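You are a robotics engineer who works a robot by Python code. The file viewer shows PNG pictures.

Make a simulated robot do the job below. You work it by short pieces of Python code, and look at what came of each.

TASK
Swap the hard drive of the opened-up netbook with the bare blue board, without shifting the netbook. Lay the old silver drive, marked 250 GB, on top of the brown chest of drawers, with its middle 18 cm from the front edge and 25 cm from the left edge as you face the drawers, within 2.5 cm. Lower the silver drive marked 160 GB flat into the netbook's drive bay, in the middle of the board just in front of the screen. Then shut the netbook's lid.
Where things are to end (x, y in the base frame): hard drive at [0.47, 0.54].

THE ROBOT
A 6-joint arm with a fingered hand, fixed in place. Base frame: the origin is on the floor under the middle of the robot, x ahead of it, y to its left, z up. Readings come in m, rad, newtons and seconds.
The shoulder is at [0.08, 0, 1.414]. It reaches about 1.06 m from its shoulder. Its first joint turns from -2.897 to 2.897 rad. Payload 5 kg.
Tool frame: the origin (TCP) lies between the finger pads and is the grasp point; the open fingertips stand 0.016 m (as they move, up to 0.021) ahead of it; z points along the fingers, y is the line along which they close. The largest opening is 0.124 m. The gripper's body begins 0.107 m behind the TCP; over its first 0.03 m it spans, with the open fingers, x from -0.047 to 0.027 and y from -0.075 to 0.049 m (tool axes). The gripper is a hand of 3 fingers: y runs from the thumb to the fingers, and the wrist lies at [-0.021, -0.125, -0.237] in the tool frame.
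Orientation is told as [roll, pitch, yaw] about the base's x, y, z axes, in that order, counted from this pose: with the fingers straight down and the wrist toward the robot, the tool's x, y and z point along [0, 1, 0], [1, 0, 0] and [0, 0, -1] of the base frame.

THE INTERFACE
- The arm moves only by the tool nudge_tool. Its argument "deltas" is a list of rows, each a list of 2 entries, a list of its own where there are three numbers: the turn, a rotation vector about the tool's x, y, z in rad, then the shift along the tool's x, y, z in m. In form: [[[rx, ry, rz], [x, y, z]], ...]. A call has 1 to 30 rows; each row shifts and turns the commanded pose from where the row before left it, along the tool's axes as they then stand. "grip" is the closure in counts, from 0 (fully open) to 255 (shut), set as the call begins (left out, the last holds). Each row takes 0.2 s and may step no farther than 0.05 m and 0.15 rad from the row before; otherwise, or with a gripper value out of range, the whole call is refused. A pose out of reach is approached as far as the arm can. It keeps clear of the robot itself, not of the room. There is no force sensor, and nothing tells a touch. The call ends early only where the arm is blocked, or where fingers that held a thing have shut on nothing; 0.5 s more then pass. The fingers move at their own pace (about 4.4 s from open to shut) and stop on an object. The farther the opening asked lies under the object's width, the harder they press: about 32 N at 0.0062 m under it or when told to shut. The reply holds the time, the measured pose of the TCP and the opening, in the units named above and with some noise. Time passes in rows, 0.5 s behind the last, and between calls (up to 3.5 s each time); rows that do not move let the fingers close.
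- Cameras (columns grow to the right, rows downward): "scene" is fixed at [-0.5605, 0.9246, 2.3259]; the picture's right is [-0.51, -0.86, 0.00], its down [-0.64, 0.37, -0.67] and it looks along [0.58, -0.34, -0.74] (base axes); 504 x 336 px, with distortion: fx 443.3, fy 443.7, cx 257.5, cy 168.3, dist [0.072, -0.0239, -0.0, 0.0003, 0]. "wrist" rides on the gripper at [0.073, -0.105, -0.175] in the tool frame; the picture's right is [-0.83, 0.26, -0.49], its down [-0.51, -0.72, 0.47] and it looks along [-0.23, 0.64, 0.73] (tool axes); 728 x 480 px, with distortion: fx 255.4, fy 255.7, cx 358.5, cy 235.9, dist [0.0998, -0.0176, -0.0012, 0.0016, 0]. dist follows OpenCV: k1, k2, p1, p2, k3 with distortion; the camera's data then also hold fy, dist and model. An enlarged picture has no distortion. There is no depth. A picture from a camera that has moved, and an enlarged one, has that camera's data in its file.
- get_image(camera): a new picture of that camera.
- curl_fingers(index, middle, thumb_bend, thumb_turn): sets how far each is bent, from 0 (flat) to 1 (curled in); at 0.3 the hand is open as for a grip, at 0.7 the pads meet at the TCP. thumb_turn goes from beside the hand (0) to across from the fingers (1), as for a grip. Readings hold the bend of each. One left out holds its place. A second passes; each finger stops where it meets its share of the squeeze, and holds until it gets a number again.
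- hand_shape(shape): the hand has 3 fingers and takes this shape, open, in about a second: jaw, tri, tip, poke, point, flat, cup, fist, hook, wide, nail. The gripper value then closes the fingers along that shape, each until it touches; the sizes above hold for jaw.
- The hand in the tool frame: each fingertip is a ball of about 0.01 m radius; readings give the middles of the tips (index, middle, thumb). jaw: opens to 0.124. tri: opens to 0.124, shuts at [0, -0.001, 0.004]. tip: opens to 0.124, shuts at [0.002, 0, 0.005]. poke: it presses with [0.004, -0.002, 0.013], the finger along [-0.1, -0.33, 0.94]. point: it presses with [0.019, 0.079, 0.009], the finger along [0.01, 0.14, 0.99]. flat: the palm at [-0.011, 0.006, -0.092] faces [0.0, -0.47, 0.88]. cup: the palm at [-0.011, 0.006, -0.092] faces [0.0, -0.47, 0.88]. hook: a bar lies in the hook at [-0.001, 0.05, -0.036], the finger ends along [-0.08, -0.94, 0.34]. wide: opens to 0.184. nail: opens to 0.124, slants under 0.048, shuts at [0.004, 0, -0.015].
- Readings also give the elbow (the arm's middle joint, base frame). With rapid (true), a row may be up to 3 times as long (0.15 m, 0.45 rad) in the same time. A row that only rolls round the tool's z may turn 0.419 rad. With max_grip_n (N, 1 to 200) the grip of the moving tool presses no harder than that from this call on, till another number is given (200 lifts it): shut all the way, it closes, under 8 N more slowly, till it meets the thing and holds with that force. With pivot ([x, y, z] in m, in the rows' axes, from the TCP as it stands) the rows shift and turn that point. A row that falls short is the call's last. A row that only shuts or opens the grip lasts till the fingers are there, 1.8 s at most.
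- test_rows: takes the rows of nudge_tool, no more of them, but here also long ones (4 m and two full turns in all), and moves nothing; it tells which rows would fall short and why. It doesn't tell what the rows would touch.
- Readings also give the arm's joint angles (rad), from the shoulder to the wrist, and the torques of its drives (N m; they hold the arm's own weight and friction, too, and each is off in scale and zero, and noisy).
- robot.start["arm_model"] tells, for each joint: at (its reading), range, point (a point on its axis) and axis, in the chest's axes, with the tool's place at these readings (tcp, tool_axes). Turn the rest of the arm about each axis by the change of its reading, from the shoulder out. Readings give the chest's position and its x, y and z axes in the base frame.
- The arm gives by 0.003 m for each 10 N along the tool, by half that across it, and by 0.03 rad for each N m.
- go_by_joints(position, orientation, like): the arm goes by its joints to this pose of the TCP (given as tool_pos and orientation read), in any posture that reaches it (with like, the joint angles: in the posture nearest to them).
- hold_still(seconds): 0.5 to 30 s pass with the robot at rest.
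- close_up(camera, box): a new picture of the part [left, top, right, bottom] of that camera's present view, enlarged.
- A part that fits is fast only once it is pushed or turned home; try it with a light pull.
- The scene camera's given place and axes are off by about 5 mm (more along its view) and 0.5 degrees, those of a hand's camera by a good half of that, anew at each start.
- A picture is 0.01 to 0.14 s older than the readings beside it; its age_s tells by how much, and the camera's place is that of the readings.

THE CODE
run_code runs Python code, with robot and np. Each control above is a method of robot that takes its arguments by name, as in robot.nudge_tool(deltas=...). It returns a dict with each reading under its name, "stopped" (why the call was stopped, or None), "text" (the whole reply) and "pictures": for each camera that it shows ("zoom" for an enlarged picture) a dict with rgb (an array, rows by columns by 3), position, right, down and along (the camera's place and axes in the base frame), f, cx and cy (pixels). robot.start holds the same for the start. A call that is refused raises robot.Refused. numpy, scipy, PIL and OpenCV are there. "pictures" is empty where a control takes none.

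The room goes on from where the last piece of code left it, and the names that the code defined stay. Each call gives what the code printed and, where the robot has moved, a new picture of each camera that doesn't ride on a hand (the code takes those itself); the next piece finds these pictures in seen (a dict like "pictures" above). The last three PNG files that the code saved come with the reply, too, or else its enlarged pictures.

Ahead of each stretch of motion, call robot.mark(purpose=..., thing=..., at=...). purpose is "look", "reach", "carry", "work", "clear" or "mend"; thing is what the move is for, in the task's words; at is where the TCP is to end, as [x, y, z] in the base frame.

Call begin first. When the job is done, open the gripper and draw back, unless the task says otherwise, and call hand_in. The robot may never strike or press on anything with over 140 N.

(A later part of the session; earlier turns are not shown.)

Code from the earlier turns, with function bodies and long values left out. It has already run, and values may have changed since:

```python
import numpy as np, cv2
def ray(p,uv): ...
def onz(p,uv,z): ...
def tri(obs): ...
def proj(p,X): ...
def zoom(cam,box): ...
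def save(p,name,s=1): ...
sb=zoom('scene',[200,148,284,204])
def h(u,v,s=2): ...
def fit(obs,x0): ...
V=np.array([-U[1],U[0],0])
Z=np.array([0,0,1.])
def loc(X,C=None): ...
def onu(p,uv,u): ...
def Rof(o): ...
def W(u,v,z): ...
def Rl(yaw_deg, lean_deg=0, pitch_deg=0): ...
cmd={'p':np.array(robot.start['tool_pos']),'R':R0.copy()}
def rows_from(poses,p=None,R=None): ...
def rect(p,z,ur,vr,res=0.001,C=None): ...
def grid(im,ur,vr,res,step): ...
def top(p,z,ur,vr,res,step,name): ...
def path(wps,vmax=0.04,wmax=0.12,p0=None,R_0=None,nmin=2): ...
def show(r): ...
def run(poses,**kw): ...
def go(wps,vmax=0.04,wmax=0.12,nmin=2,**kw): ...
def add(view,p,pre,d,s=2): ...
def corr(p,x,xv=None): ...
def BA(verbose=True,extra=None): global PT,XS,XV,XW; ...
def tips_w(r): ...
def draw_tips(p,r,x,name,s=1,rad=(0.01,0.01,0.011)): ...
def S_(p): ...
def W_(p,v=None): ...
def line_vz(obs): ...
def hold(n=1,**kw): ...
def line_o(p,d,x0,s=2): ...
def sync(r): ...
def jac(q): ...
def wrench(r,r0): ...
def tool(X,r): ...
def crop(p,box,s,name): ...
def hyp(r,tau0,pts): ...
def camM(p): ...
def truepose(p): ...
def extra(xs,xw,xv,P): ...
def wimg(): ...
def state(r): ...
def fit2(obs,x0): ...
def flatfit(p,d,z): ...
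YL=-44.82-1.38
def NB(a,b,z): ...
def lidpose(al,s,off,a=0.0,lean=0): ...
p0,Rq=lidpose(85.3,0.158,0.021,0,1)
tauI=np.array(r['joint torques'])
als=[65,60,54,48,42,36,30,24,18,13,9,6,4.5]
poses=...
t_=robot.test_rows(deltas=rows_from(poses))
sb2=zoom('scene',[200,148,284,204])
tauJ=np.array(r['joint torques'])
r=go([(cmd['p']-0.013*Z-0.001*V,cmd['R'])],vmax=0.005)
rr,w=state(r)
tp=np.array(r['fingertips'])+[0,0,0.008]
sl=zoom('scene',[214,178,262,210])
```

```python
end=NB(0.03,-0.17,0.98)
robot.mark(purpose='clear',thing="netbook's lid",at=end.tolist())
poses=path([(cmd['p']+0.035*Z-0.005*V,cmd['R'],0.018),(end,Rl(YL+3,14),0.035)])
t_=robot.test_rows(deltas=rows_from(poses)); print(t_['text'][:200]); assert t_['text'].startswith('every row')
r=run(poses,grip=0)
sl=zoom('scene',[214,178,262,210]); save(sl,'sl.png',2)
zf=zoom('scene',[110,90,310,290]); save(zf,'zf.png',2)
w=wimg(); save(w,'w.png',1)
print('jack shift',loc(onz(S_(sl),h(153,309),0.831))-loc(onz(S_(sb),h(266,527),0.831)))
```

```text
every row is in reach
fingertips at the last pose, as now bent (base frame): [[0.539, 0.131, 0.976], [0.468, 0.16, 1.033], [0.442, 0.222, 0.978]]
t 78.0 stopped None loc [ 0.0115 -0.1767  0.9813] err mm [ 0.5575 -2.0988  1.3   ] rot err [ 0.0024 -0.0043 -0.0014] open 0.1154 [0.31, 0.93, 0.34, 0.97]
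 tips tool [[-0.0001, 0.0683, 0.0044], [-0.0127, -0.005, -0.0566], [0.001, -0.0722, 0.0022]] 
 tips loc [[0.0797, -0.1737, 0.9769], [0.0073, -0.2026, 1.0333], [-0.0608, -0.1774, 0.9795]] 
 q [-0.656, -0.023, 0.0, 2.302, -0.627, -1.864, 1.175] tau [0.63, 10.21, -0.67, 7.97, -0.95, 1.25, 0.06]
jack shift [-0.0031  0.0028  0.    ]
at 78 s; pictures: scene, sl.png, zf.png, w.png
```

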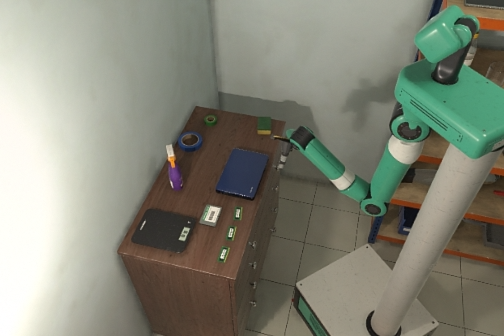

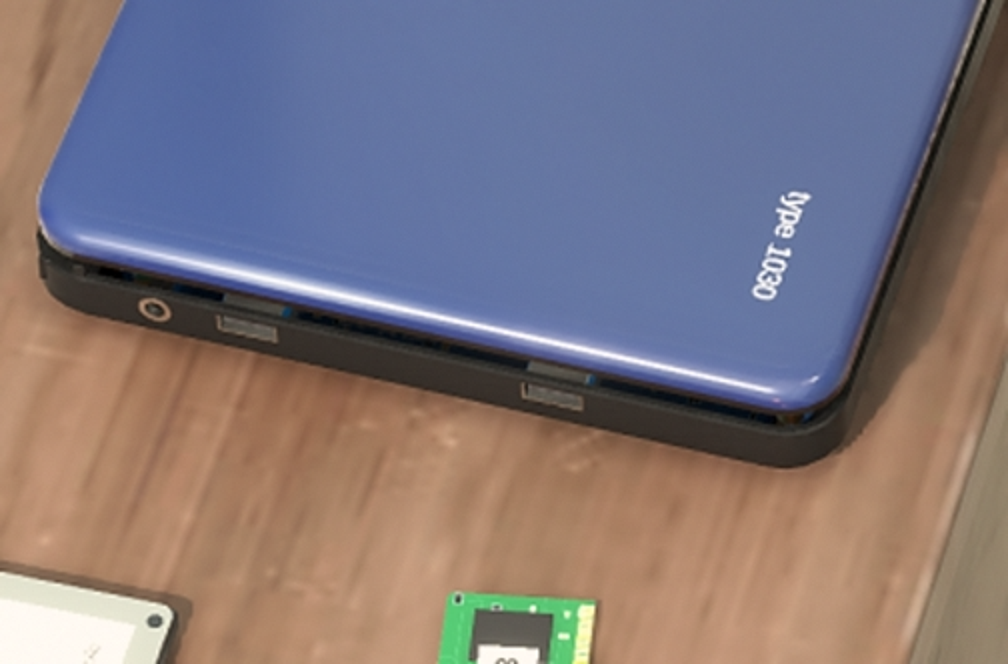

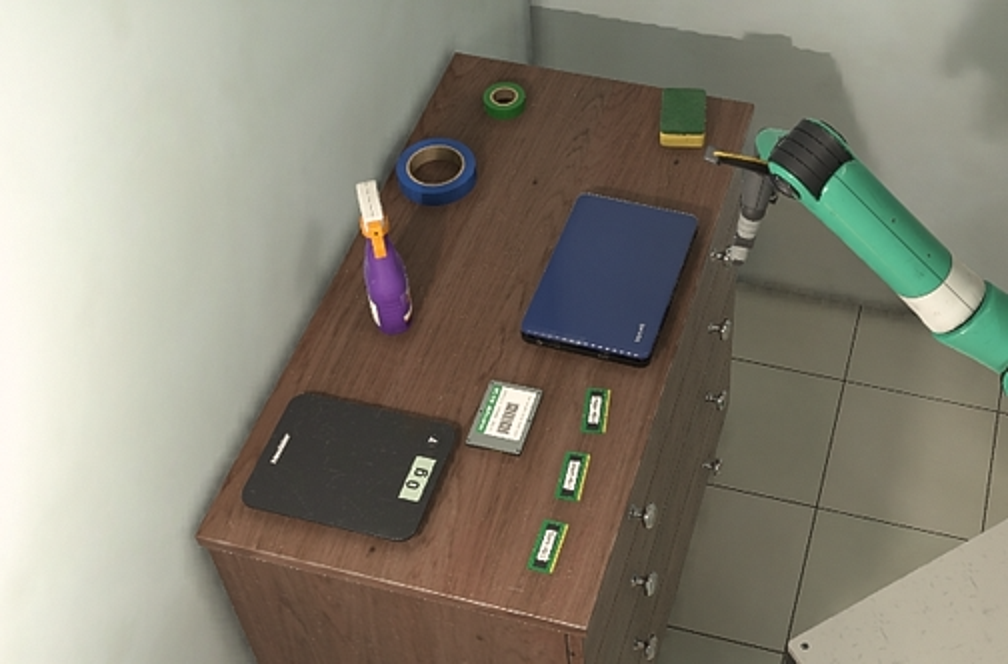

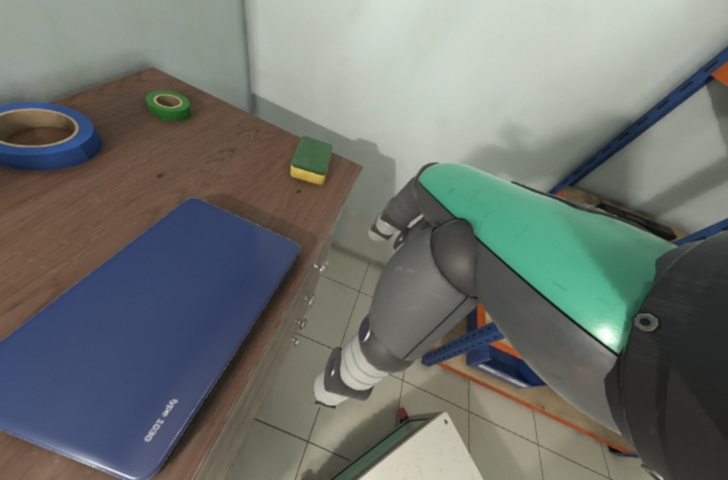

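Request:
hand_in()

```text
Handed in.
```

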